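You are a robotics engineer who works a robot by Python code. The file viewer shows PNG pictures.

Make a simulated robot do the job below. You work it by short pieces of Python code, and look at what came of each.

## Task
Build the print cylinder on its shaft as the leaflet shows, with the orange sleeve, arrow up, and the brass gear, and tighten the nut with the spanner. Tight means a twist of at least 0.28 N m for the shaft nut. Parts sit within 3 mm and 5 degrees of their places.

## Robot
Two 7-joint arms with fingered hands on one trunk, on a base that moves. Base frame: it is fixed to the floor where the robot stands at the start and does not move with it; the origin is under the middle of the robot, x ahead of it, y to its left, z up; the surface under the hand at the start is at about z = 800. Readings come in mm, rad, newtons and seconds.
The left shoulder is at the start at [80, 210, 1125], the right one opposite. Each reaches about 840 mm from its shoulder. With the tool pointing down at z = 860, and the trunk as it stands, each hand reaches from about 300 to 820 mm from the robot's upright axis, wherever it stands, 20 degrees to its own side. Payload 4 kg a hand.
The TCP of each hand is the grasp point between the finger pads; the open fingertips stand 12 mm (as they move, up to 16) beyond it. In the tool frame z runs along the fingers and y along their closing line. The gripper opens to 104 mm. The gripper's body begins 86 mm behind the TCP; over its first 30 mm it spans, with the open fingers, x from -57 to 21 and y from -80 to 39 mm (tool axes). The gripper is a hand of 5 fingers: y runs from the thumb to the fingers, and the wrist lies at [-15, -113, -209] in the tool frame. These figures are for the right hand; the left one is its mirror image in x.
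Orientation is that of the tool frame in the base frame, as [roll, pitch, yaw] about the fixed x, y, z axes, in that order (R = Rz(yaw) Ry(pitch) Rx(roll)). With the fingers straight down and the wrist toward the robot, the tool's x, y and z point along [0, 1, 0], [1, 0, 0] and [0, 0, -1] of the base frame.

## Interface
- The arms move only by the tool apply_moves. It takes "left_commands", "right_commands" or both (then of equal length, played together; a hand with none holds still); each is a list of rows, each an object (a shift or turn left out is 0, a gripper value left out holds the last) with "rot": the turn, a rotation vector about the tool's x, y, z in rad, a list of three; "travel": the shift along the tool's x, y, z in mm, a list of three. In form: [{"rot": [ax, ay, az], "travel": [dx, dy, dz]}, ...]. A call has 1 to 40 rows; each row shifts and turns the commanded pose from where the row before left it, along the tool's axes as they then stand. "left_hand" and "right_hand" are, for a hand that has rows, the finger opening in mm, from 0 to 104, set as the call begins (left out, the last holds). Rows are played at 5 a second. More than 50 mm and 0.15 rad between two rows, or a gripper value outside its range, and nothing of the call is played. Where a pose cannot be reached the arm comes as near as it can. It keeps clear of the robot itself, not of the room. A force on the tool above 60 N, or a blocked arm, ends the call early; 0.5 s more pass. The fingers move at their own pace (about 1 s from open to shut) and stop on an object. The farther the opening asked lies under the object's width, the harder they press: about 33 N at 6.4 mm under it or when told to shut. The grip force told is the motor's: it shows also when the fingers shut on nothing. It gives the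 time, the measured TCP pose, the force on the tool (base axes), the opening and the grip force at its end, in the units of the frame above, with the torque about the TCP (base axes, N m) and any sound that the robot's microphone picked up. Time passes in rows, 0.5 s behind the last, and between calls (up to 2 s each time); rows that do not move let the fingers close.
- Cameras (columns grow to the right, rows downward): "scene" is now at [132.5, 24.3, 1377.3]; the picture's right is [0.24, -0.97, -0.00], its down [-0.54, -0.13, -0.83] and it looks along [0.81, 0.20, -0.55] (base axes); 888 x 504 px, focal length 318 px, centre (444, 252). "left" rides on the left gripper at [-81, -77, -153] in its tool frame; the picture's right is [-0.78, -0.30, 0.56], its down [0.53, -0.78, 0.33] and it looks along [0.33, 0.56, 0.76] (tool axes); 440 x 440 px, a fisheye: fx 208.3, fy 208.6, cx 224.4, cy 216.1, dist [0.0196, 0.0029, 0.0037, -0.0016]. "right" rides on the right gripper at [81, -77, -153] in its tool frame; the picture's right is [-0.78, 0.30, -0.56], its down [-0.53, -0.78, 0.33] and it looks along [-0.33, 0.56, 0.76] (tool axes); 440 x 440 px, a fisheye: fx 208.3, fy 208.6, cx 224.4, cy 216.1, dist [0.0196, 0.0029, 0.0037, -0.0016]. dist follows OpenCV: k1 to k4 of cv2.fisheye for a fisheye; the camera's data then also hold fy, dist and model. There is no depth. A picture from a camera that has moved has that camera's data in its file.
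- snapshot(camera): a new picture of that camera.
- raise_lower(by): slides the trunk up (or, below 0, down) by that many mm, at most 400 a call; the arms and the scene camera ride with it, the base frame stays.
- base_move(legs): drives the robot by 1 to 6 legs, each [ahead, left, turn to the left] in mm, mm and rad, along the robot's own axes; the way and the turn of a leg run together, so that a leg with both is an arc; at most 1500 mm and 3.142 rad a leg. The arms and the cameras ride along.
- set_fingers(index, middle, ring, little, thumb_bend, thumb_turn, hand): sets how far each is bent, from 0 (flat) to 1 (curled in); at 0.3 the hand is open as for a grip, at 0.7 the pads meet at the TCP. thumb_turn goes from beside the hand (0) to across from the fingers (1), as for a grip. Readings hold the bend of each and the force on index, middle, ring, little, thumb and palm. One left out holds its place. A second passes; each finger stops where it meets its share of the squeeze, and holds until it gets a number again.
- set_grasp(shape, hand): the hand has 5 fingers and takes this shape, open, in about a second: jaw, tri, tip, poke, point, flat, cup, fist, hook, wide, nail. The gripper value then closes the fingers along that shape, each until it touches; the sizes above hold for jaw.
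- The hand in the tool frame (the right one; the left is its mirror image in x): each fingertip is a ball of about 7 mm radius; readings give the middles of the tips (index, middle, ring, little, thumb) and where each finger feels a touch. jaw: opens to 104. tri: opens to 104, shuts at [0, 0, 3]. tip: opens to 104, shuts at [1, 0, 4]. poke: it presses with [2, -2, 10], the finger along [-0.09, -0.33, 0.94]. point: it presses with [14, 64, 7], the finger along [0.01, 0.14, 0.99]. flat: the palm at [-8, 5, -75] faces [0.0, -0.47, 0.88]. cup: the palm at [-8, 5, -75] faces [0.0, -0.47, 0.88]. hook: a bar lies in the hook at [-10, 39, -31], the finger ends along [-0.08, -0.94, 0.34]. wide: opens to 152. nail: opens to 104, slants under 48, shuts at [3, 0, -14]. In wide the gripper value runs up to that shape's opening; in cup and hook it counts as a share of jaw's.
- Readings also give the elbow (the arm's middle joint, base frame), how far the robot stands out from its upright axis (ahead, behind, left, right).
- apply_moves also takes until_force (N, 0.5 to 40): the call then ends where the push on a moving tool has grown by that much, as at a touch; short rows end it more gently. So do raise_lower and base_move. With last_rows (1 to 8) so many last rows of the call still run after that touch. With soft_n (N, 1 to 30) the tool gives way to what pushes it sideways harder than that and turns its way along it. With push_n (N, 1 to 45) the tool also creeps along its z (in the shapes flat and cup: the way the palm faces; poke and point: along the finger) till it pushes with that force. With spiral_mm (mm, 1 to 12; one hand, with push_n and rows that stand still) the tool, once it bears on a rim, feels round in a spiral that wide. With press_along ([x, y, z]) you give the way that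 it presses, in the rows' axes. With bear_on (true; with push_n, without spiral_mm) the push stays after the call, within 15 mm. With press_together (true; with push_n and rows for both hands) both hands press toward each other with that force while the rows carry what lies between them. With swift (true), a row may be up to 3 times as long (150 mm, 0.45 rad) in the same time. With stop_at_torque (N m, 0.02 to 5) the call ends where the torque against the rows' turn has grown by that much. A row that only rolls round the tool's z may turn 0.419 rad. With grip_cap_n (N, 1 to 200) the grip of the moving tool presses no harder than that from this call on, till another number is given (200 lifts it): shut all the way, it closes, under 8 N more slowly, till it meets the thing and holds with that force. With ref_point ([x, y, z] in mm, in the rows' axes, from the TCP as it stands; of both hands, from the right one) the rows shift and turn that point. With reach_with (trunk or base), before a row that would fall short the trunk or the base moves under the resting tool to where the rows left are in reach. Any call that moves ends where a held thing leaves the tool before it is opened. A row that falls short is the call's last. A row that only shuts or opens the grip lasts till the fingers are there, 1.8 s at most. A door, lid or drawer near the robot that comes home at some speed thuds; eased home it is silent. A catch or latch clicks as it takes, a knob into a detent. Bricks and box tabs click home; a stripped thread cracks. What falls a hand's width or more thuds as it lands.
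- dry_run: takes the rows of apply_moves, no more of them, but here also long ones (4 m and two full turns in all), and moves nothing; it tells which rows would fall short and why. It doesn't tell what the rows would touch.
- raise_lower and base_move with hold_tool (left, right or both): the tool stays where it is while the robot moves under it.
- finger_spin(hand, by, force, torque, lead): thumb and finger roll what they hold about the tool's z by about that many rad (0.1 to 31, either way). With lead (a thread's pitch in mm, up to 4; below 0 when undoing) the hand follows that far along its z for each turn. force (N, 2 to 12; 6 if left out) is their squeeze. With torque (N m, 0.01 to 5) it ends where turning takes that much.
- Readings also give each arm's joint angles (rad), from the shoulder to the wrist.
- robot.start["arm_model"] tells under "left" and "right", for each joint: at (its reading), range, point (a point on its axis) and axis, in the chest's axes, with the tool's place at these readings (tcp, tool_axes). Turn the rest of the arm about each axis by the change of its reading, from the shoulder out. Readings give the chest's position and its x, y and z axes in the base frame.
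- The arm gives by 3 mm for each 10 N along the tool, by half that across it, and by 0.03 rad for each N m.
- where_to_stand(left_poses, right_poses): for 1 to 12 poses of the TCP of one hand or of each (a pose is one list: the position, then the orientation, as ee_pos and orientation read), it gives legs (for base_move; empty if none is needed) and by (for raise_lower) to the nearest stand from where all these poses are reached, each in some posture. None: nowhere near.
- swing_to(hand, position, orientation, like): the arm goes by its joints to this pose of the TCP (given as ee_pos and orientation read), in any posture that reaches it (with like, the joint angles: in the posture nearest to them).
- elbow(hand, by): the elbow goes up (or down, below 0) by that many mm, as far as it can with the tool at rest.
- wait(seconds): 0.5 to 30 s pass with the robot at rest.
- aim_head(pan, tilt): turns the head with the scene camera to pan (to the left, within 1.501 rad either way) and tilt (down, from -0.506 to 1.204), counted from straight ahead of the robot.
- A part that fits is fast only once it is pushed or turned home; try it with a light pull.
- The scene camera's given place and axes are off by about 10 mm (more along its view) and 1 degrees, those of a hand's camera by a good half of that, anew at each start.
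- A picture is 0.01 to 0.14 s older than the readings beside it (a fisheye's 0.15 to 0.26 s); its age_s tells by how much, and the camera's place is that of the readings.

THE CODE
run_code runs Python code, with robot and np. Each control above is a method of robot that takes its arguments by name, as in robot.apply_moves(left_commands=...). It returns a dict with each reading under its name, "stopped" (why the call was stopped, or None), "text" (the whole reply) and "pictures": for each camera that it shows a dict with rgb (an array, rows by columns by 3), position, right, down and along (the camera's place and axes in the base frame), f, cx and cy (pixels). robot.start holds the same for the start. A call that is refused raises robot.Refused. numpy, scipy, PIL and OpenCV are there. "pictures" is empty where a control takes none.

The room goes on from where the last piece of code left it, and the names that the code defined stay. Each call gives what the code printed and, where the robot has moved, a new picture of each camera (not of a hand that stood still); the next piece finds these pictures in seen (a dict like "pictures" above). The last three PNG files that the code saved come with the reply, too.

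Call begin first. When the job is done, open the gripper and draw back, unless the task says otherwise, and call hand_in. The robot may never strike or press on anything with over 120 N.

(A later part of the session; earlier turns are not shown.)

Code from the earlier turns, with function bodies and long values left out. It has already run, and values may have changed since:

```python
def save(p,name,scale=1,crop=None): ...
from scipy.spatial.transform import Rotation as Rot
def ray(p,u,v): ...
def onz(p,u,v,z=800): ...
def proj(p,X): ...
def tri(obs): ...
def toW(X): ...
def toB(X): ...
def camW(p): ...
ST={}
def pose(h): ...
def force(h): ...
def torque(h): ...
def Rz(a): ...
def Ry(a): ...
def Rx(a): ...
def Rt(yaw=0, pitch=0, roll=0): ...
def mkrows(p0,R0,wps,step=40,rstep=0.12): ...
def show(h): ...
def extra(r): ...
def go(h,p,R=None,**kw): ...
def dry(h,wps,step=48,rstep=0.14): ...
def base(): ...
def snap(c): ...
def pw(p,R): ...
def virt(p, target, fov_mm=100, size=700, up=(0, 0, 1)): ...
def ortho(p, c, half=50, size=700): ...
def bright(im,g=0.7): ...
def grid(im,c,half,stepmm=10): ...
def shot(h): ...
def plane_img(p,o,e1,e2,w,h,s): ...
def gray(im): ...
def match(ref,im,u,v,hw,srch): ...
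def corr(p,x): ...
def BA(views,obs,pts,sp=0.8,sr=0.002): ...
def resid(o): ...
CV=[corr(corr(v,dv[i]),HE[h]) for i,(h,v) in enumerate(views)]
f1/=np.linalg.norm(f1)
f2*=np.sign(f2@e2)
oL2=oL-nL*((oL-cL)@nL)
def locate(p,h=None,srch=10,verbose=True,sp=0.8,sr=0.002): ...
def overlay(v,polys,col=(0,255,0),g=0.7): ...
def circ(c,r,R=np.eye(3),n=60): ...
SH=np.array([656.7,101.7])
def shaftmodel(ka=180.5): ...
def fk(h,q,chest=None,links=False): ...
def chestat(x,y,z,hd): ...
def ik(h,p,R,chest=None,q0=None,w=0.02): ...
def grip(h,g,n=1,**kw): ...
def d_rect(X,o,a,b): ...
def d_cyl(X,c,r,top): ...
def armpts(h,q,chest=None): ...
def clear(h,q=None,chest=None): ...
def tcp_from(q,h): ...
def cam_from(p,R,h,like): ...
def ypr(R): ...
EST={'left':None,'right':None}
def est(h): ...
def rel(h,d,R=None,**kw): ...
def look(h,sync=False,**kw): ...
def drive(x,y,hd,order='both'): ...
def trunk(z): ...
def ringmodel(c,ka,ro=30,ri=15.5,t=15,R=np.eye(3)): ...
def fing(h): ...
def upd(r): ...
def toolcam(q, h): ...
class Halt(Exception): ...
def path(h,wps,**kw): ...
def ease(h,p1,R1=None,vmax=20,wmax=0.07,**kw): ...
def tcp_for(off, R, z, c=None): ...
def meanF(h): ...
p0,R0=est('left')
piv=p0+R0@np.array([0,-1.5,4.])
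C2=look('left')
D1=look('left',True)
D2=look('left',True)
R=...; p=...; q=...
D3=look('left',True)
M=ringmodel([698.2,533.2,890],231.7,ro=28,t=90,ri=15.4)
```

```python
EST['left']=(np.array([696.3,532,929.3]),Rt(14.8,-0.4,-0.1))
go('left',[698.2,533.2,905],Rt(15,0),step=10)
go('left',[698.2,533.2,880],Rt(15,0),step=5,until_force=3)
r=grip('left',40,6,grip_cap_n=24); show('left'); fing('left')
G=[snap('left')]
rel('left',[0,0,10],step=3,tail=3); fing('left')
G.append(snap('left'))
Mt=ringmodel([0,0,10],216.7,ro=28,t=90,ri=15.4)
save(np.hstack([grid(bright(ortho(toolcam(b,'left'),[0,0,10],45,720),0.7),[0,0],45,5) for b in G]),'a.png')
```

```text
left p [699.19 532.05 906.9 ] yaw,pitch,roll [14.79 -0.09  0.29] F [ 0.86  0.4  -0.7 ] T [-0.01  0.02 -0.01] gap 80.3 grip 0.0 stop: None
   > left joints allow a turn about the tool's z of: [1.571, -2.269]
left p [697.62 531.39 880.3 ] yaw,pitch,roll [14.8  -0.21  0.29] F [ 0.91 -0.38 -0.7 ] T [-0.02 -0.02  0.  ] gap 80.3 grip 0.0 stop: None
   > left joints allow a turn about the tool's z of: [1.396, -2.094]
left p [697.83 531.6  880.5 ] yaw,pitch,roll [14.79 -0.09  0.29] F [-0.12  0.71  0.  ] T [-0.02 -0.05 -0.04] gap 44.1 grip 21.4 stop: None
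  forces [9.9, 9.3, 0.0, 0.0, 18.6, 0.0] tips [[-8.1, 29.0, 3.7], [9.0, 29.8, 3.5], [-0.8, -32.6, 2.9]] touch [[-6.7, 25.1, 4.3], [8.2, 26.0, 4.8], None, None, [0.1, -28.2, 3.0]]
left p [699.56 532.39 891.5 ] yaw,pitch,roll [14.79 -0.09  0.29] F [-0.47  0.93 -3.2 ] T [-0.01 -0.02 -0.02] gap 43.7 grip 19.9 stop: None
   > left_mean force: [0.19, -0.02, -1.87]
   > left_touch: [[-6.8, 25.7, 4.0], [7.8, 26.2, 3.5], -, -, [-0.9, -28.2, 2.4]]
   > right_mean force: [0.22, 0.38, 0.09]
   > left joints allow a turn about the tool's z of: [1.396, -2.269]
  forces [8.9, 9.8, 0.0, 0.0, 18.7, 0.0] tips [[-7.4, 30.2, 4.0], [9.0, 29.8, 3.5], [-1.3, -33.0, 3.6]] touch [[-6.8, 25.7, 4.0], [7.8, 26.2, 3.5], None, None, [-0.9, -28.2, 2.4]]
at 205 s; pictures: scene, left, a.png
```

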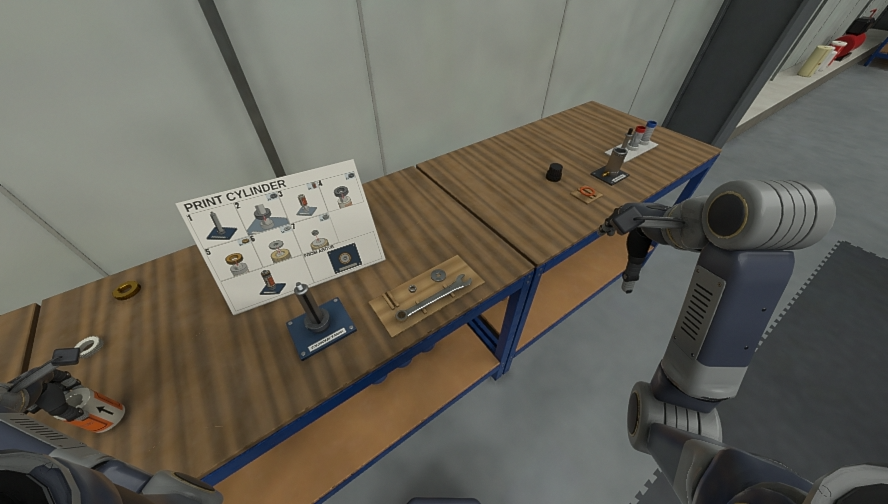

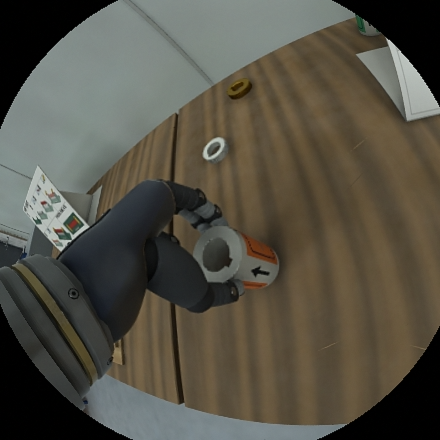

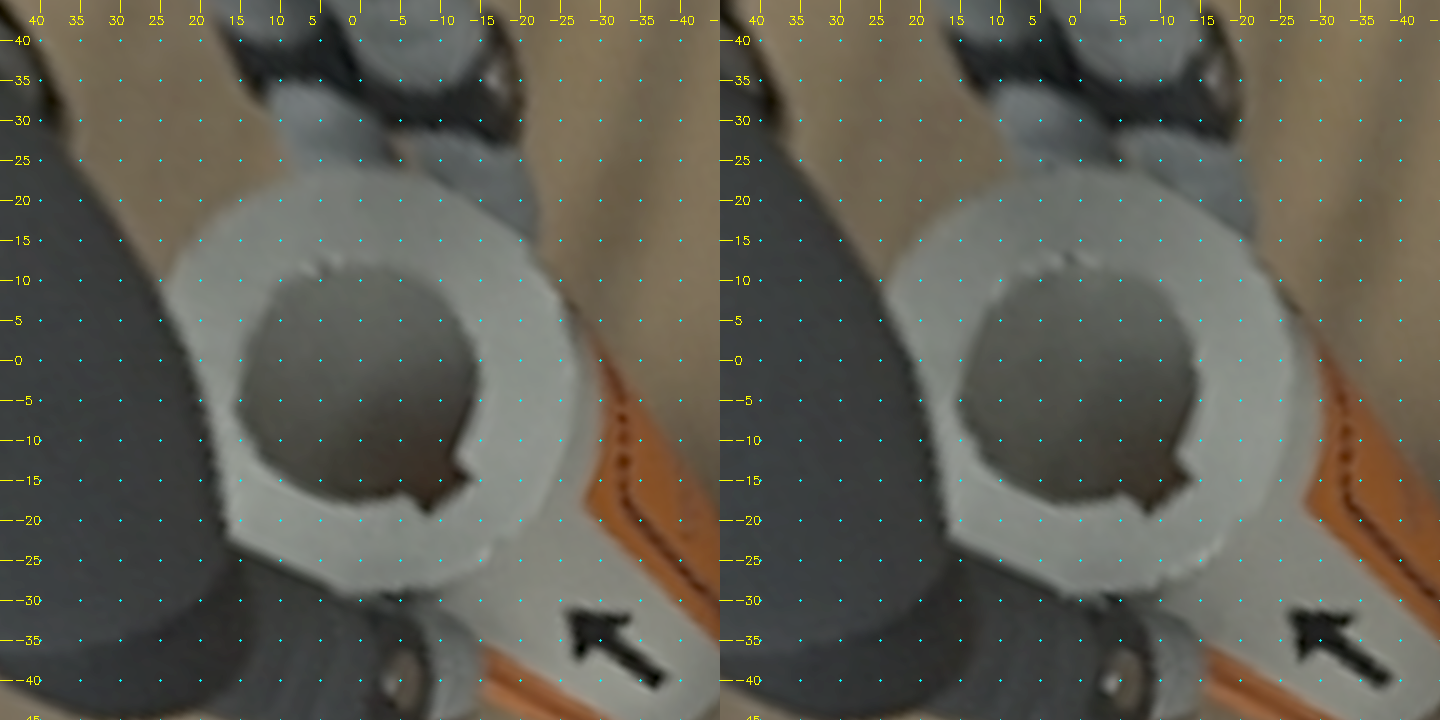

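```python
r=grip('left',30,3,grip_cap_n=24); fing('left')
ease('left',[690,480,1090],Rt(5,0),vmax=16)
OFF=(-2.5,0); RP=Rt(-37.5,0)
ease('left',tcp_for(OFF,RP,1085),RP,vmax=20,tail=3); print(ST['left_joint angles']); fing('left')
C1=look('left',True)
t=toolcam(C1,'left'); vv=virt(t,[0,0,-25],130,900)
Mt=ringmodel([-2.5,0,9.5],218.5,ro=27.3,t=90,ri=15.3)
save(overlay(vv,Mt),'a.png')
```

```text
forces [12.0, 11.9, 0.0, 0.0, 23.9, 0.1] tips [[-9.2, 28.7, 4.2], [9.0, 29.8, 3.5], [-1.3, -33.0, 3.6]] touch [[-8.4, 25.5, 3.9], [8.3, 26.7, 4.6], None, None, [-1.4, -27.9, 3.4]]
left p [ 690.58  478.55 1089.6 ] yaw,pitch,roll [ 5.34 -0.09  0.  ] F [-0.08 -0.35 -2.7 ] T [ 0.01 -0.01  0.02] gap 42.2 grip 23.4 stop: None
   > left_touch: [[-6.8, 24.7, 4.2], [8.5, 26.3, 4.0], -, -, [-0.4, -28.4, 2.7]]
   > left joints allow a turn about the tool's z of: [1.745, -2.618]
left p [ 659.24  100.27 1085.5 ] yaw,pitch,roll [-37.35   0.32   0.29] F [ 0.44  0.55 -1.8 ] T [-0.06  0.    0.01] gap 42.2 grip 24.1 stop: None
   > left_mean force: [-0.25, -0.1, -2.16]
   > left_touch: [[-5.7, 25.6, 4.2], [7.9, 26.4, 3.9], -, -, [-0.1, -27.7, 3.1]]
   > right_mean force: [-0.06, -0.04, 0.05]
   > left joints allow a turn about the tool's z of: [2.443, -2.967]
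[0.545, 0.778, -0.248, 1.754, 0.387, -1.847, -0.105]
  forces [11.8, 13.0, 0.0, 0.1, 24.0, 0.0] tips [[-7.6, 29.2, 4.3], [9.0, 29.8, 3.5], [0.0, -32.4, 3.1]] touch [[-5.7, 25.6, 4.2], [7.9, 26.4, 3.9], None, None, [-0.1, -27.7, 3.1]]
locate n 16 med 0.04 d [ 0.56 -0.2  -0.6  -0.01  0.06  0.05]
  true tcp [ 659.73  100.58 1085.29] [-37.43   0.21   0.25] | est [ 658.68  100.18 1085.  ] [-37.5  -0.    0. ]
at 218 s; pictures: scene, left, a.png
```

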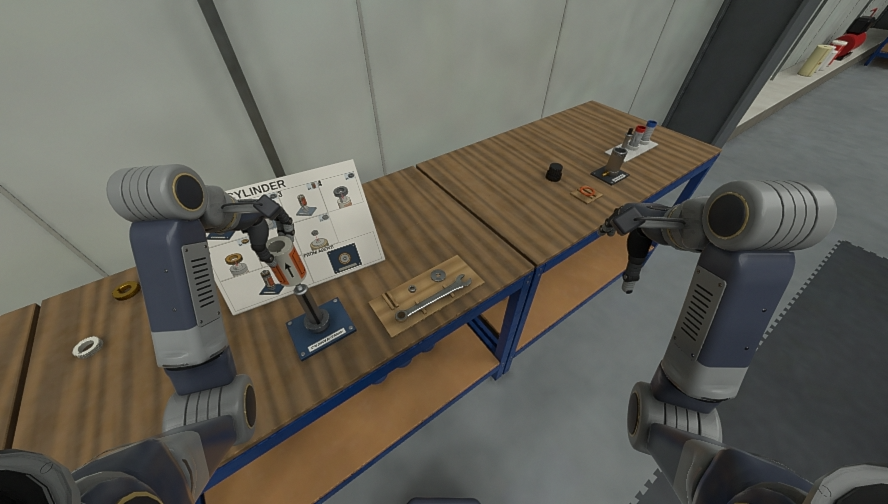

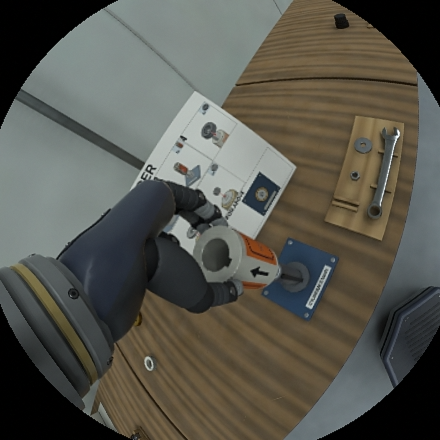

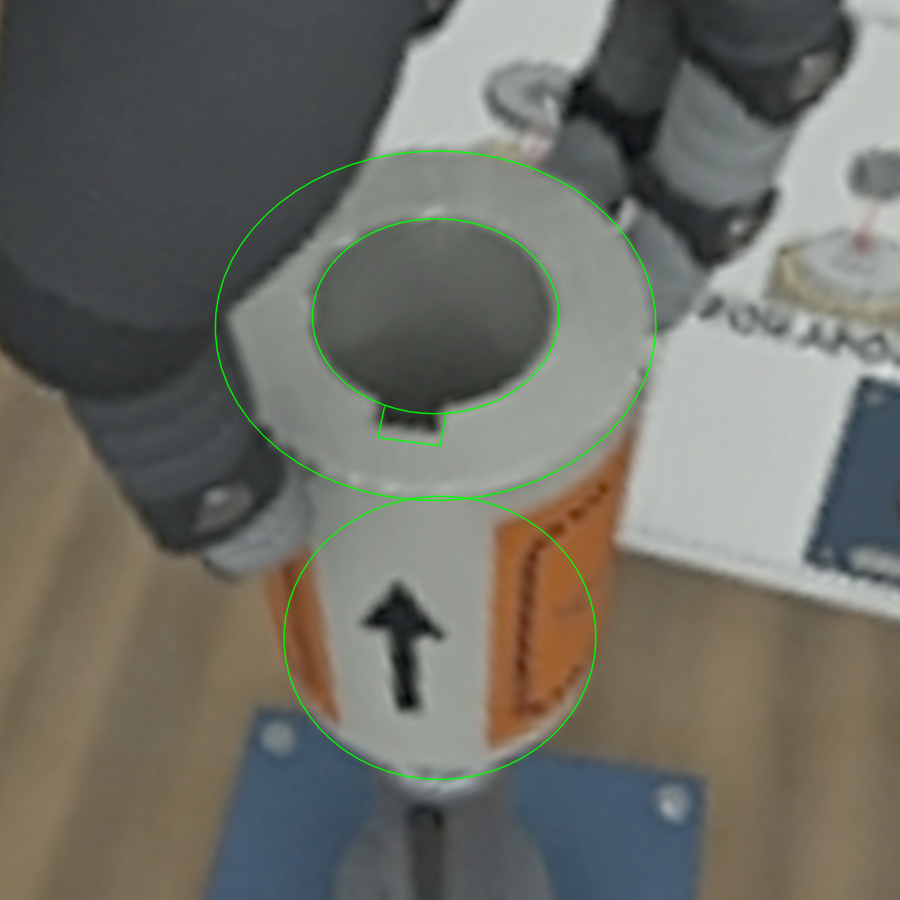

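```python
OFF=(-2.2,0.4); RP=Rt(-37.3,0)
go('left',tcp_for(OFF,RP,1054),RP,step=5,tail=2,until_force=4)
C1=look('left',True)
go('left',tcp_for(OFF,RP,1052),RP,step=5,tail=1)
r=go('left',tcp_for(OFF,RP,1022),RP,step=1.5,until_force=5,tail=2); fing('left')
C2=look('left')
save(np.hstack([overlay(virt(c,[*SH,1000],150,700),shaftmodel()[4:],g=0.55) for c in(C1,C2)]),'a.png')
```

```text
left p [ 658.07   99.03 1054.  ] yaw,pitch,roll [-37.35  -0.26  -0.34] F [-0.89 -1.25 -1.4 ] T [0.   0.01 0.01] gap 42.2 grip 24.3 stop: None
   > left_mean force: [0.13, -0.29, -1.81]
   > left_touch: [[-6.8, 25.0, 4.1], [7.5, 26.9, 3.8], -, -, [-0.3, -27.5, 3.4]]
   > right_mean force: [-0.09, -0.27, 0.3]
   > left joints allow a turn about the tool's z of: [2.967, -3.316]
locate n 15 med 0.04 d [-0.64 -0.02 -0.33  0.03 -0.03  0.07]
  true tcp [ 657.87   99.04 1053.57] [-37.43  -0.37  -0.21] | est [ 658.21  100.05 1054.  ] [-37.3  -0.    0. ]
left p [ 656.7   100.35 1052.4 ] yaw,pitch,roll [-37.4    0.09   0.17] F [-0.77  0.38 -2.5 ] T [-0.01 -0.01  0.02] gap 42.2 grip 23.8 stop: None
   > left_touch: [[-6.6, 25.4, 3.8], [8.7, 25.3, 3.9], -, -, [0.2, -28.1, 2.8]]
   > left joints allow a turn about the tool's z of: [2.967, -3.316]
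left p [ 659.04  100.63 1021.8 ] yaw,pitch,roll [-37.4   -0.03   0.17] F [-0.85 -0.11 -1.2 ] T [0.01 0.06 0.  ] gap 42.2 grip 23.6 stop: None
   > left_mean force: [-0.8, 0.8, -1.71]
   > left_touch: [[-7.9, 24.8, 3.4], [8.5, 26.7, 3.9], -, -, [-0.8, -28.0, 3.0]]
   > right_mean force: [-0.11, -0.07, -0.51]
   > left joints allow a turn about the tool's z of: [2.967, -3.491]
  forces [11.5, 12.7, 0.0, 0.0, 24.2, 0.1] tips [[-7.6, 29.2, 4.3], [9.0, 29.8, 3.5], [0.4, -33.1, 2.7]] touch [[-7.9, 24.8, 3.4], [8.5, 26.7, 3.9], None, None, [-0.8, -28.0, 3.0]]
locate n 18 med 0.05 d [-0.15  0.38  0.13  0.    0.04  0.01]
  true tcp [ 657.65  100.44 1022.58] [-37.42   0.03   0.3 ] | est [ 658.21  100.05 1022.  ] [-37.3  -0.    0. ]
at 225 s; pictures: scene, left, a.png
```

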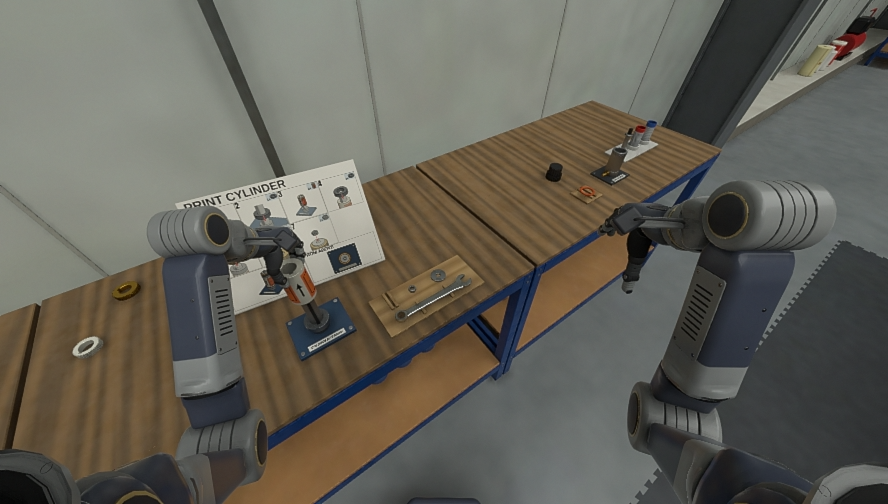

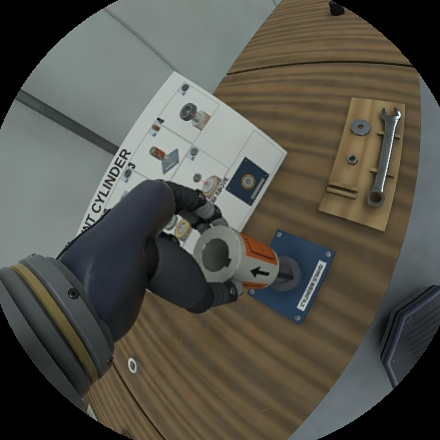

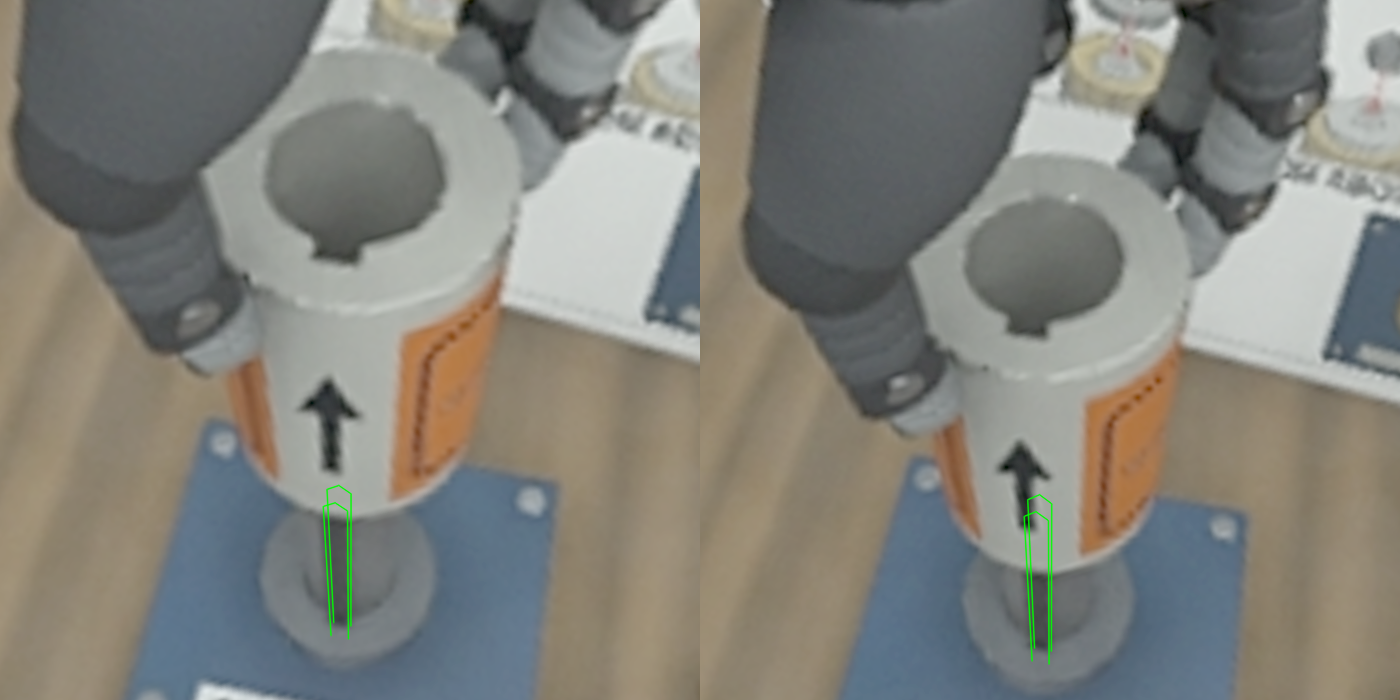

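```python
for z in (990,960,935,918):
    p,R=est('left'); F=meanF('left')
    r=go('left',[p[0]+np.clip(F[0]*0.15,-.5,.5),p[1]+np.clip(F[1]*0.15,-.5,.5),z],RP,step=3 if z>920 else 1.2,until_force=6,tail=2)
    if r['stopped']: break
fing('left')
C2=look('left')
save(overlay(virt(C2,[*SH,900],160,800),shaftmodel()[:1],g=0.6),'a.png')
```

```text
left p [656.7  100.35 989.9 ] yaw,pitch,roll [-37.4   -0.03   0.29] F [-0.85 -0.11 -1.6 ] T [-0.01  0.04 -0.02] gap 42.2 grip 24.1 stop: None
   > left_mean force: [-0.94, 0.66, -1.45]
   > left_touch: [[-7.1, 24.4, 3.6], [7.8, 26.4, 4.3], -, -, [0.3, -28.3, 2.6]]
   > right_mean force: [0.41, -0.03, -0.04]
   > left joints allow a turn about the tool's z of: [2.967, -3.491]
left p [657.45  99.55 959.1 ] yaw,pitch,roll [-37.4   -0.03   0.17] F [-2.16 -1.21 -1.1 ] T [-0.04 -0.01  0.01] gap 42.1 grip 23.9 stop: None
   > left_mean force: [-2.7, 0.88, -1.09]
   > left_touch: [[-7.4, 25.0, 3.5], [7.7, 25.0, 4.1], -, -, [-1.3, -27.8, 2.6]]
   > right_mean force: [-0.04, 0.21, -0.19]
   > left joints allow a turn about the tool's z of: [2.967, -3.316]
left p [658.31  99.94 934.9 ] yaw,pitch,roll [-37.4    0.09   0.29] F [-2.84 -0.48 -1.  ] T [0.03 0.06 0.  ] gap 42.1 grip 23.7 stop: None
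   > left_mean force: [-2.97, 1.02, -0.57]
   > left_touch: [[-6.8, 24.8, 4.3], [7.5, 24.4, 3.4], -, -, [-0.2, -28.7, 3.1]]
   > right_mean force: [-0.48, 0.53, -0.33]
   > left joints allow a turn about the tool's z of: [2.967, -3.316]
left p [657.04  99.84 926.3 ] yaw,pitch,roll [-37.4    0.09   0.29] F [-1.42 -0.24 -0.5 ] T [0.01 0.01 0.03] gap 42.0 grip 24.2 stop: stopped in row 12 (left hand): the force on the tool changed by as much as was asked; the commanded pose now lies on the row's line, as far along as the tool got
   > left_touch: [[-7.4, 24.6, 3.8], [7.0, 24.4, 4.6], -, -, [-0.3, -28.8, 3.2]]
   > left joints allow a turn about the tool's z of: [2.967, -3.316]
   > stopped in row 12 (left hand): the force on the tool changed by as much as was asked; the commanded pose now lies on the row's line, as far along as the tool got
  forces [12.3, 12.7, 0.0, 0.0, 24.0, 0.0] tips [[-8.7, 28.1, 3.4], [8.1, 29.8, 4.5], [0.1, -33.1, 2.9]] touch [[-7.4, 24.6, 3.8], [7.0, 24.4, 4.6], None, None, [-0.3, -28.8, 3.2]]
locate n 20 med 0.04 d [ 1.53 -0.86  0.16  0.08  0.06  0.  ]
  true tcp [657.9   99.71 927.63] [-37.45  -0.02   0.3 ] | est [657.04  99.84 926.3 ] [-37.4    0.09   0.29]
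at 236 s; pictures: scene, left, a.png
```

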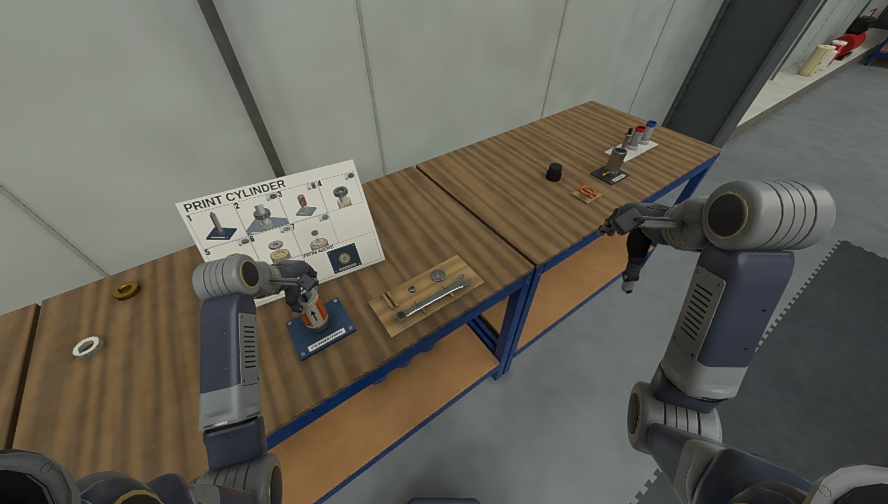

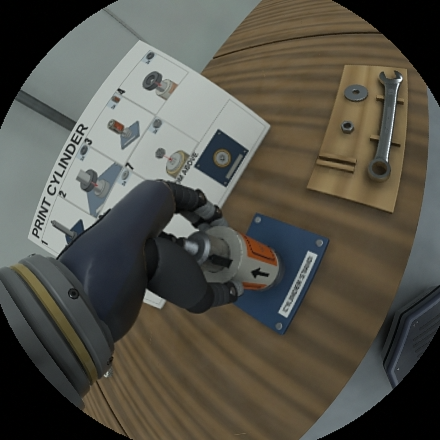

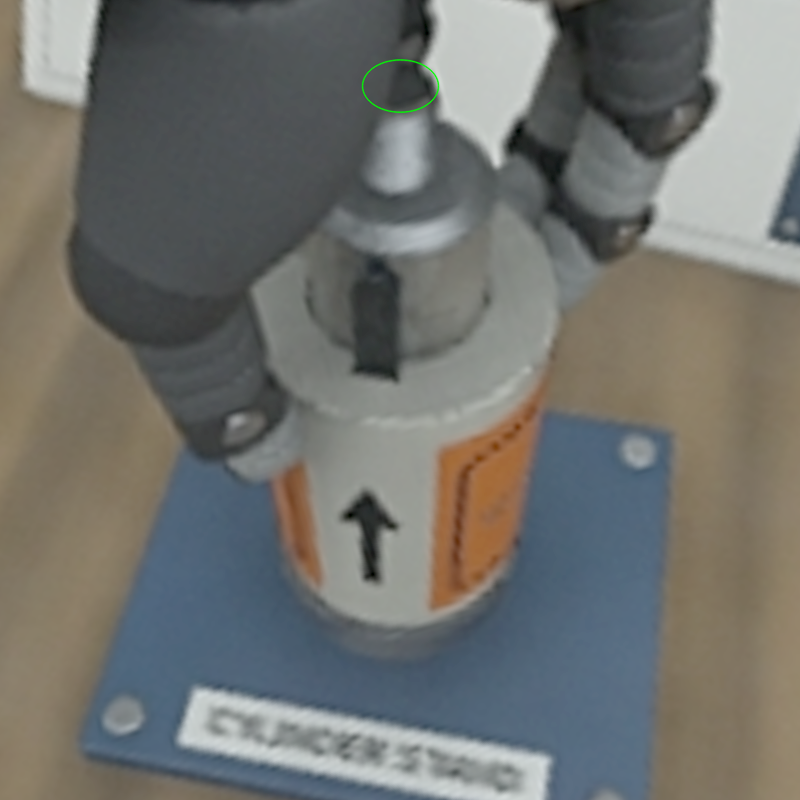

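```python
r=rel('left',[0,0,-4],step=0.7,until_force=8,tail=2)
grip('left',80,4,grip_cap_n=200)
p,R=est('left')
go('left',[p[0],p[1],1015],R,step=12,until_force=6)
ease('left',[620,250,960],Rt(-40,25,0),tail=2)
D1=look('left',True)
M=[circ([*SH,z],r) for z,r in [(830,29),(845,29),(935.5,27.3)]]
save(overlay(virt(D1,[*SH,895],190,950),M,g=0.6),'a.png')
```

```text
left p [657.25  99.91 926.  ] yaw,pitch,roll [-37.41   0.32   0.46] F [-1.95  1.05  5.5 ] T [ 0.02  0.06 -0.07] gap 42.1 grip 23.8 stop: None
   > left_mean force: [-1.59, 1.61, 5.66]
   > left_touch: [[-7.3, 23.6, 4.1], [6.8, 24.8, 3.7], -, -, [0.4, -28.9, 2.8]]
   > right_mean force: [-0.37, 0.19, -0.14]
   > left joints allow a turn about the tool's z of: [2.967, -3.316]
left p [ 659.69  100.96 1013.4 ] yaw,pitch,roll [-37.4    0.09   0.17] F [-0.5  -0.06  1.4 ] T [-0.01  0.01  0.01] gap 82.1 grip 0.1 stop: None
   > left joints allow a turn about the tool's z of: [2.967, -3.491]
left p [620.   249.57 960.5 ] yaw,pitch,roll [-39.84  24.9   -0.06] F [ 0.33 -0.65  0.4 ] T [-0.01  0.01  0.02] gap 82.1 grip 0.0 stop: None
   > left_mean force: [-0.23, 0.29, 0.28]
   > right_mean force: [-0.43, -0.75, -0.19]
   > left joints allow a turn about the tool's z of: [3.316, -2.269]
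locate n 20 med 0.05 d [-0.19  0.28 -0.44  0.04  0.07  0.03]
  true tcp [621.48 250.6  960.18] [-40.    24.85   0.01] | est [620. 250. 960.] [-40.  25.  -0.]
at 248 s; pictures: scene, left, a.png
```

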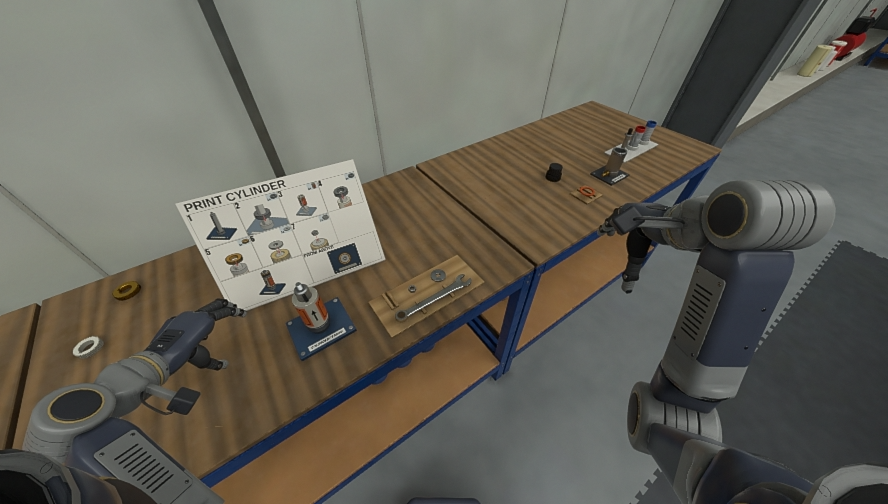

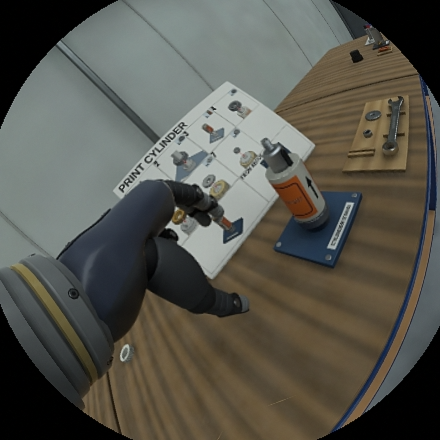

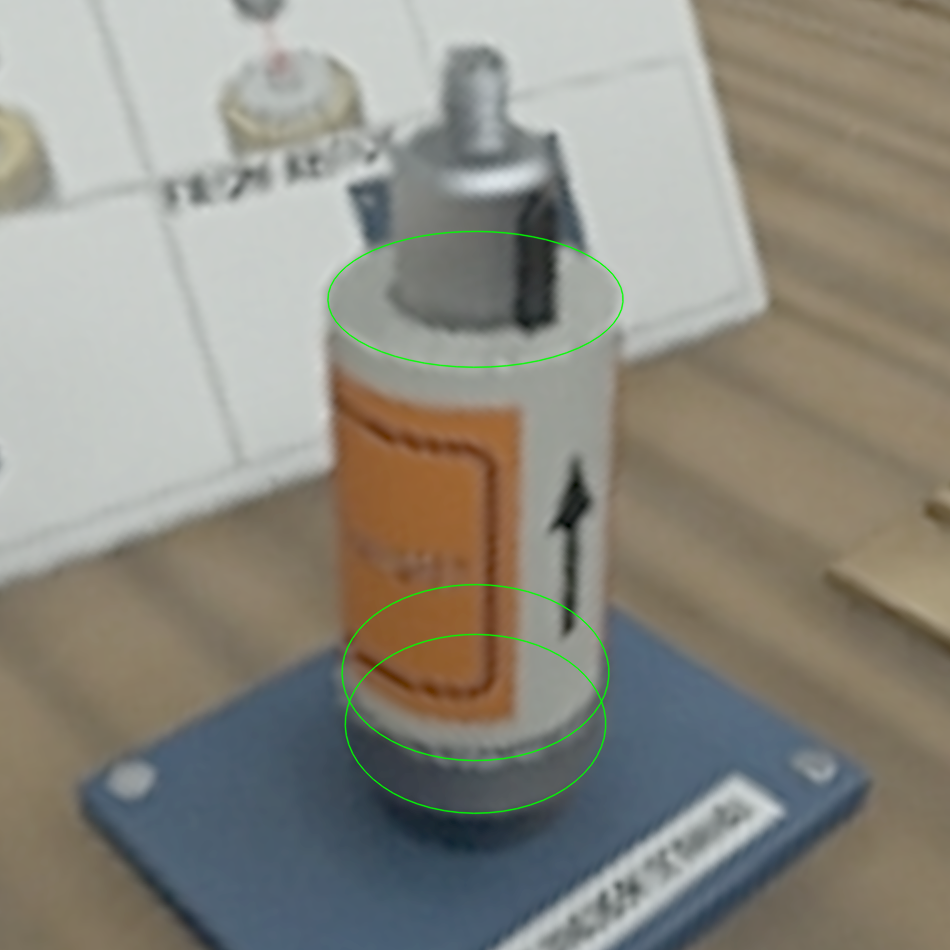

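```python
LTL=oL2+27*f1+26*f2; LBL=oL2+27*f1+330*f2; LBR=oL2+449*f1+330*f2; LTR=LTL+LBR-LBL; print(LTL,LTR,LBL,LBR)
CYL={'shaft':(SH,29,981),'green':((1091,154),28,891)}
ease('left',[600,330,1120],Rt(-35,5),quiet=True)
R2=np.array([1109,-71,808.])
res=[]
for h,tip,hds in(('right',np.array([14,64,0.]),(45,60,75)),('left',np.array([-14,64,0.]),(-45,-60))):
  for hd in hds:
    for by in ((-350,-430,-510) if h=='right' else (-400,-480,-560)):
      for cz in (1040,1120):
        for yaw,pit in((35,20),(50,25),(40,35),(55,35)):
            R=Rt(yaw,pit); ch=chestat(200,by,cz,hd)
            q,e=ik(h,R2-R@tip,R,ch,np.array([0.7 if h=='right' else 1.4,1.2,-0.1,0.7,0,-1.0,0]))
            if e<1:
                c=clear(h,q,ch); res.append((min(v[0] for v in c.values()),h,hd,by,cz,yaw,pit,q.round(2),c))
res.sort(key=lambda x:-x[0])
for x in res[:14]: print(x)
```

```text
[ 975.33  262.75 1071.91] [ 922.15 -155.88 1071.51] [824.48 282.17 808.69] [ 771.3  -136.47  808.29]
(38, 'right', 45, -350, 1040, 35, 20, array([ 0.41,  1.18, -0.03,  0.44,  0.33, -0.66, -0.36]), {'bench': (38, 'hand'), 'leaf': (38, 'cam'), 'shaft': (287, 'cam'), 'green': (259, 'hand')})
(38, 'right', 45, -350, 1120, 35, 20, array([ 0.39,  1.2 ,  0.12,  0.14,  0.4 , -0.41, -0.61]), {'bench': (38, 'hand'), 'leaf': (38, 'cam'), 'shaft': (287, 'cam'), 'green': (259, 'hand')})
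(38, 'right', 60, -350, 1120, 35, 20, array([ 0.75,  0.95, -0.02,  0.59,  0.46, -0.62, -0.55]), {'bench': (38, 'hand'), 'leaf': (38, 'cam'), 'shaft': (287, 'cam'), 'green': (259, 'hand')})
(38, 'right', 60, -430, 1040, 35, 20, array([ 0.62,  1.14, -0.04,  0.51,  0.26, -0.68, -0.27]), {'bench': (38, 'hand'), 'leaf': (38, 'cam'), 'shaft': (287, 'cam'), 'green': (259, 'hand')})
(38, 'right', 60, -430, 1120, 35, 20, array([ 0.61,  1.13,  0.02,  0.27,  0.34, -0.44, -0.43]), {'bench': (38, 'hand'), 'leaf': (38, 'cam'), 'shaft': (287, 'cam'), 'green': (259, 'hand')})
(38, 'right', 75, -350, 1120, 35, 20, array([ 1.09,  0.88,  0.07,  0.73,  0.5 , -0.74, -0.68]), {'bench': (38, 'hand'), 'leaf': (38, 'cam'), 'shaft': (287, 'cam'), 'green': (259, 'hand')})
(38, 'right', 75, -430, 1120, 35, 20, array([ 0.96,  0.98,  0.02,  0.55,  0.4 , -0.6 , -0.51]), {'bench': (38, 'hand'), 'leaf': (38, 'cam'), 'shaft': (287, 'cam'), 'green': (259, 'hand')})
(38, 'right', 75, -510, 1040, 35, 20, array([ 0.84,  1.19, -0.  ,  0.43,  0.2 , -0.64, -0.24]), {'bench': (38, 'hand'), 'leaf': (38, 'cam'), 'shaft': (287, 'cam'), 'green': (259, 'hand')})
(38, 'right', 75, -510, 1120, 35, 20, array([ 0.83,  1.21,  0.08,  0.12,  0.27, -0.36, -0.4 ]), {'bench': (38, 'hand'), 'leaf': (38, 'cam'), 'shaft': (287, 'cam'), 'green': (259, 'hand')})
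(26, 'right', 60, -350, 1040, 50, 25, array([ 0.8 ,  1.13,  0.22,  0.48,  0.68, -0.87, -1.06]), {'bench': (26, 'hand'), 'leaf': (78, 'cam'), 'shaft': (334, 'cam'), 'green': (279, 'hand')})
(26, 'right', 60, -350, 1120, 50, 25, array([ 0.82,  1.16,  0.43,  0.16,  0.71, -0.7 , -1.4 ]), {'bench': (26, 'hand'), 'leaf': (78, 'cam'), 'shaft': (334, 'upper'), 'green': (279, 'hand')})
(26, 'right', 60, -430, 1040, 50, 25, array([ 0.69,  1.28,  0.3 ,  0.19,  0.6 , -0.66, -1.07]), {'bench': (26, 'hand'), 'leaf': (78, 'cam'), 'shaft': (334, 'cam'), 'green': (279, 'hand')})
(26, 'right', 75, -350, 1120, 50, 25, array([ 1.15,  1.07,  0.39,  0.34,  0.73, -0.84, -1.38]), {'bench': (26, 'hand'), 'leaf': (78, 'cam'), 'shaft': (297, 'upper'), 'green': (279, 'hand')})
(26, 'right', 75, -430, 1040, 50, 25, array([ 1.02,  1.14,  0.24,  0.46,  0.64, -0.83, -1.04]), {'bench': (26, 'hand'), 'leaf': (78, 'cam'), 'shaft': (334, 'cam'), 'green': (279, 'hand')})
at 251 s; pictures: scene, left
```

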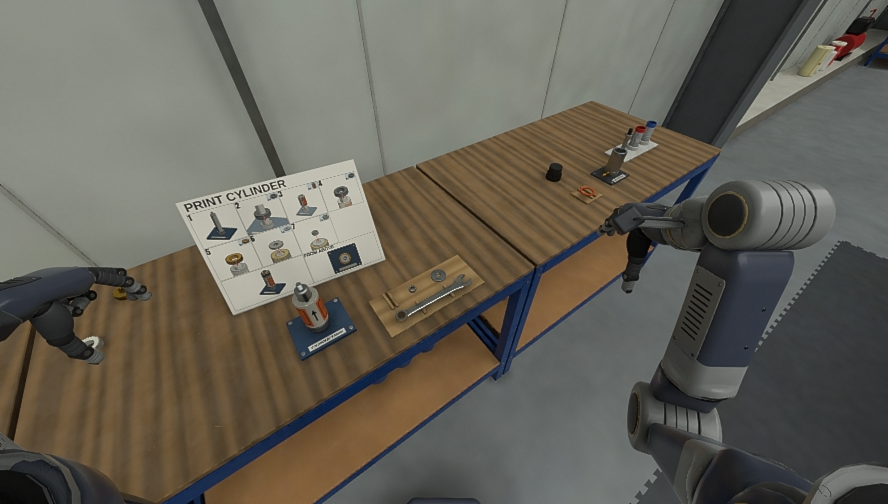

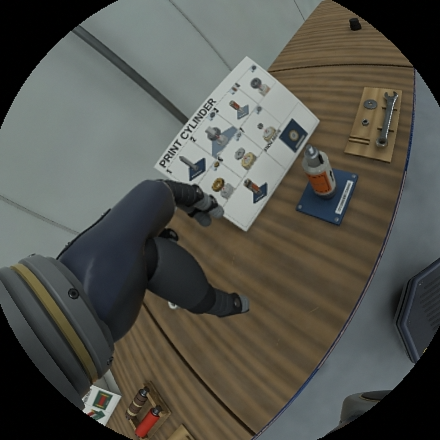

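```python
for sh in('point','poke'):
    r=upd(robot.set_grasp(shape=sh,hand='right')); r=upd(robot.wait(seconds=0.5)); T=np.array(r['right_fingertips']); print(sh,T.tolist(),r['right_bend'])
    for pit in (10,20,30,40):
        W=T@Rt(0,pit).T; print('  pitch',pit,'heights over index tip',(W[:,2]-W[0,2]).round(0),'wrist',(Rt(0,pit)@(np.array([-15,-113,-209])-T[0])).round(0))
    c=snap('right'); save(c,sh+'.png',1.5)
```

```text
point [[13.8, 62.6, -0.4], [-10.8, -6.7, -56.2], [-25.7, -9.6, -61.8], [-37.0, -9.5, -67.4], [17.4, 31.2, -26.9]] [0.29, 1.0, 1.0, 1.0, 0.99, 0.87]
  pitch 10 heights over index tip [ 0. 43. 48. 53. 21.] wrist [-209.  -29.  175.]
  pitch 20 heights over index tip [ 0. 29. 33. 38. 14.] wrist [-236.  -29.  136.]
  pitch 30 heights over index tip [ 0. 14. 17. 22.  7.] wrist [-256.  -29.   93.]
  pitch 40 heights over index tip [ 0. -2.  1.  5.  0.] wrist [-269.  -29.   47.]
poke [[2.5, 0.8, 2.8], [-9.0, -4.1, -46.4], [-25.1, -7.2, -54.8], [-37.7, -9.2, -61.8], [5.9, -2.9, -41.2]] [0.71, 0.93, 0.95, 0.96, 1.0, 1.0]
  pitch 10 heights over index tip [ 0. 48. 55. 62. 43.] wrist [-149.  -18.  189.]
  pitch 20 heights over index tip [ 0. 45. 51. 57. 40.] wrist [-179.  -17.  160.]
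  pitch 30 heights over index tip [ 0. 40. 46. 51. 36.] wrist [-204.  -18.  127.]
  pitch 40 heights over index tip [ 0. 35. 39. 43. 31.] wrist [-223.  -18.   89.]
at 255 s; pictures: scene, right, point.png, poke.png
```

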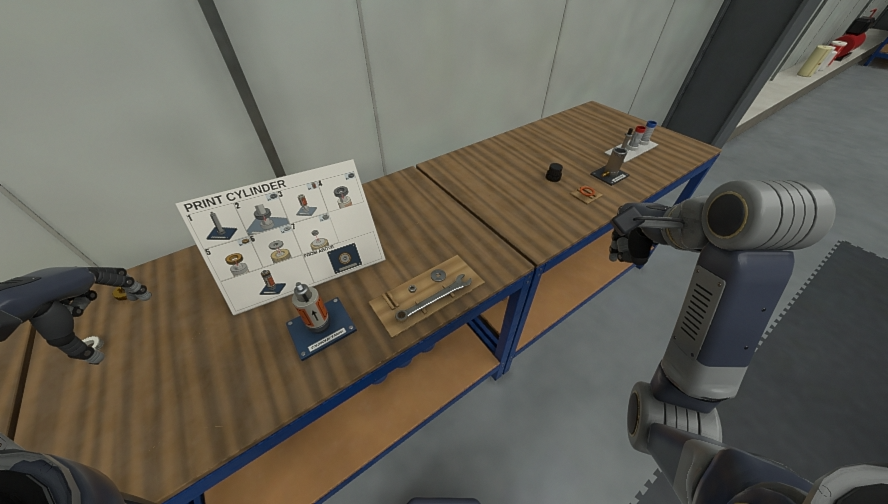

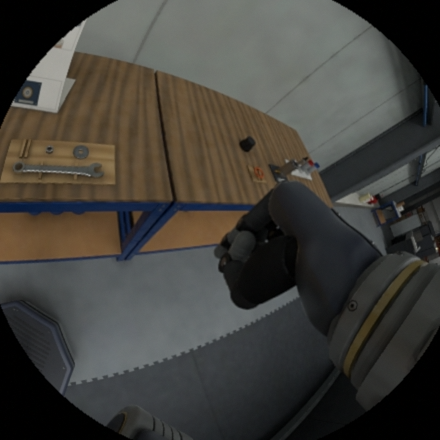

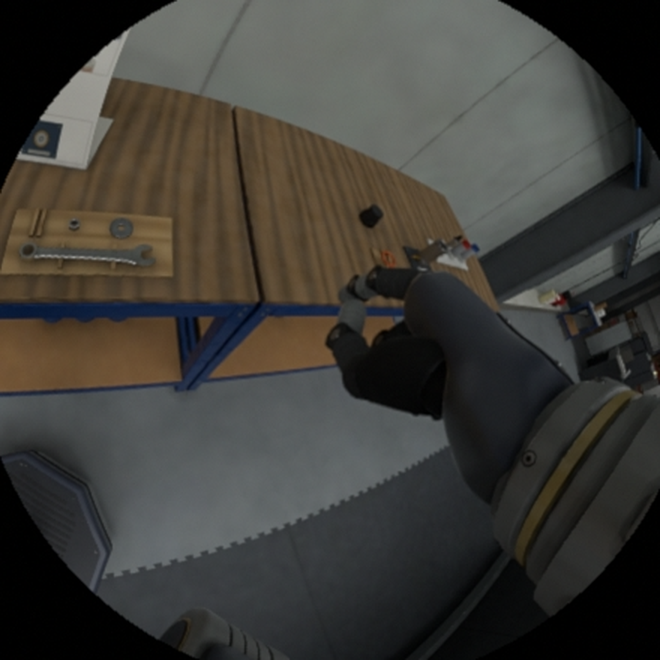

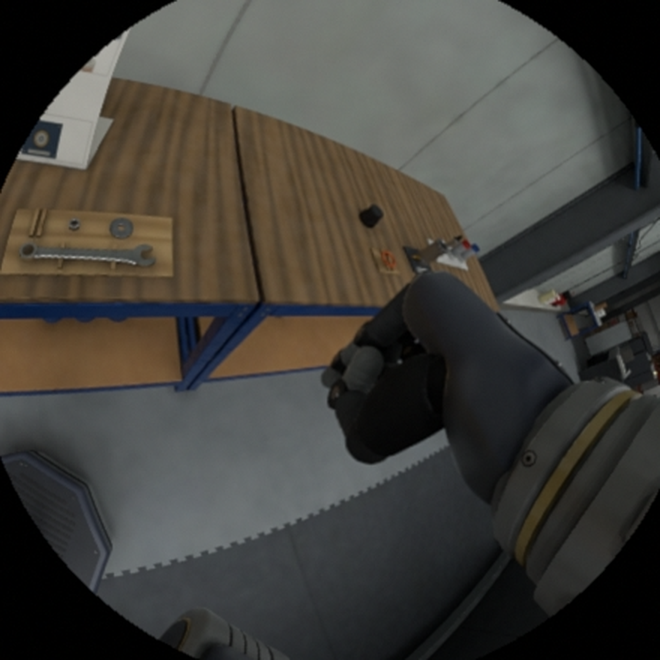

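```python
tip=np.array([2.5,0.5,3.0])
res=[]
for hd in (60,70,80):
    for by in (-300,-370,-440):
      for cz in (1060,1110):
        for yaw,pit in((35,30),(42,32)):
            R=Rt(yaw,pit); ch=chestat(200,by,cz,hd); q=np.array([0.9,1.0,-0.1,0.7,0.4,-0.7,-0.5]); mc=999; ok=True; out=[]
            for X in ([1109,-71,808],[1109,-71,850],[1060,-220,808],[900,-300,808]):
                q,e=ik('right',np.array(X)-R@tip,R,ch,q); c=clear('right',q,ch); ok&=e<1; out.append((q.round(2),c))
                mc=min(mc,min(v[0] for v in c.values()))
            if ok: res.append((mc,hd,by,cz,yaw,pit,out))
res.sort(key=lambda x:-x[0])
for x in res[:16]: print(x[:6],x[6][0][0],x[6][0][1]['leaf'],x[6][3][1]['bench'],x[6][3][1]['shaft'])
```

```text
(-27, 80, -300, 1110, 42, 32) [ 1.28  1.03  0.23  0.45  0.93 -0.74 -1.31] (32, 'fore') (-27, 'upper') (318, 'upper')
(-33, 60, -370, 1110, 35, 30) [ 0.67  1.2   0.13  0.14  0.78 -0.29 -0.99] (36, 'fore') (-33, 'upper') (371, 'cam')
(-34, 70, -300, 1110, 42, 32) [ 1.04  1.03  0.19  0.44  0.94 -0.67 -1.26] (40, 'fore') (-34, 'upper') (350, 'upper')
(-34, 80, -300, 1110, 35, 30) [ 1.25  0.96  0.11  0.59  0.8  -0.64 -1.01] (16, 'fore') (-34, 'upper') (322, 'upper')
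(-34, 80, -440, 1110, 35, 30) [ 1.03  1.17  0.11  0.19  0.76 -0.32 -0.95] (35, 'fore') (-34, 'upper') (371, 'cam')
(-36, 80, -370, 1110, 42, 32) [ 1.16  1.09  0.23  0.34  0.93 -0.6  -1.29] (45, 'fore') (-36, 'upper') (372, 'upper')
(-37, 60, -300, 1110, 42, 32) [ 0.81  1.1   0.21  0.32  0.95 -0.57 -1.29] (47, 'fore') (-37, 'upper') (381, 'upper')
(-37, 70, -370, 1110, 35, 30) [ 0.91  1.06  0.03  0.4   0.74 -0.42 -0.84] (34, 'fore') (-37, 'upper') (371, 'cam')
(-40, 60, -300, 1110, 35, 30) [ 0.79  1.03  0.01  0.46  0.78 -0.48 -0.89] (30, 'fore') (-40, 'upper') (371, 'cam')
(-40, 70, -300, 1110, 35, 30) [ 1.03  0.97  0.04  0.57  0.78 -0.57 -0.92] (25, 'fore') (-40, 'upper') (356, 'upper')
(-40, 70, -370, 1110, 42, 32) [ 0.93  1.13  0.24  0.26  0.93 -0.51 -1.29] (52, 'fore') (-40, 'upper') (392, 'cam')
(-40, 80, -370, 1110, 35, 30) [ 1.14  1.02  0.07  0.48  0.76 -0.5  -0.91] (28, 'fore') (-40, 'upper') (371, 'cam')
(-58, 60, -300, 1060, 35, 30) [ 0.81  1.05 -0.04  0.59  0.64 -0.58 -0.67] (34, 'fore') (-58, 'upper') (371, 'cam')
(-58, 60, -300, 1060, 42, 32) [ 0.82  1.09  0.08  0.49  0.85 -0.65 -1.02] (51, 'fore') (-58, 'upper') (386, 'upper')
(-58, 60, -370, 1060, 35, 30) [ 0.68  1.17 -0.04  0.36  0.57 -0.43 -0.59] (40, 'fore') (-58, 'upper') (371, 'cam')
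(-58, 60, -370, 1060, 42, 32) [ 0.7   1.22  0.14  0.25  0.83 -0.49 -1.06] (60, 'fore') (-58, 'upper') (392, 'cam')
at 255 s; pictures: none, as the robot has not moved
```

```python
trunk(1330)
drive(50,-350,0)
show('left');show('right')
ease('left',[520,-90,1150],Rt(0,0),vmax=35,wmax=.12)
print(ST['left_joint angles'],ST['right_joint angles'])
drive(50,-350,65)
show('left');show('right')
ease('right',[720,-350,1120],Rt(40,20),vmax=35,wmax=.12)
print(ST['right_joint angles'],clear('right'))
r=upd(robot.aim_head(pan=-0.9,tilt=0.65))
```

```text
base (array([  48.13,  151.79, 1329.4 ]), np.float64(-35.565462079874116)) None
stopped None
base (array([  48.41, -350.72, 1329.  ]), np.float64(-0.2633028053319725))
left p [ 393.24  113.72 1177.3 ] yaw,pitch,roll [ 0.51  5.36 -0.46] F [-0.48  0.37  0.3 ] T [-0.02 -0.04  0.02] gap 82.1 grip 0.1 stop: None
right p [ 522.71 -640.75 1182.2 ] yaw,pitch,roll [-0.84  4.85 -0.12] F [0.29 0.27 0.2 ] T [ 0.01 -0.04 -0.04] gap 0.1 grip 0.1 stop: None
left p [ 521.84  -91.59 1150.7 ] yaw,pitch,roll [ 0.18 -0.09  0.23] F [-0.89  0.81  0.4 ] T [0.   0.01 0.01] gap 82.1 grip 0.0 stop: None
   > left joints allow a turn about the tool's z of: [3.491, -2.269]
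[0.991, 0.969, -0.937, 2.016, 0.756, -1.773, 0.471] [0.518, 0.756, -0.222, 2.026, 0.38, -2.007, 0.01]
stopped None
base (array([  48.46, -346.97, 1328.6 ]), np.float64(64.79921383953742))
left p [   9.77  189.29 1151.  ] yaw,pitch,roll [65.27 -0.09  0.06] F [-0.13  0.29 -0.1 ] T [ 0.01 -0.   -0.01] gap 82.1 grip 0.1 stop: None
right p [ 508.57  -39.04 1182.8 ] yaw,pitch,roll [64.06  4.85  0.12] F [ 0.8   0.75 -0.7 ] T [-0.01  0.    0.  ] gap 0.1 grip 0.0 stop: None
right p [ 720.1  -349.74 1119.3 ] yaw,pitch,roll [40.42 20.14 -0.37] F [-0.21  0.08 -0.5 ] T [-0.02 -0.01  0.02] gap 0.1 grip 0.0 stop: None
   > right joints allow a turn about the tool's z of: [4.363, -2.967]
[1.234, 0.541, 0.29, 1.789, 0.705, -1.698, -0.775] {'bench': (217, 'upper'), 'leaf': (339, 'hand'), 'shaft': (458, 'upper'), 'green': (704, 'hand')}
at 274 s; pictures: scene, right, left
```

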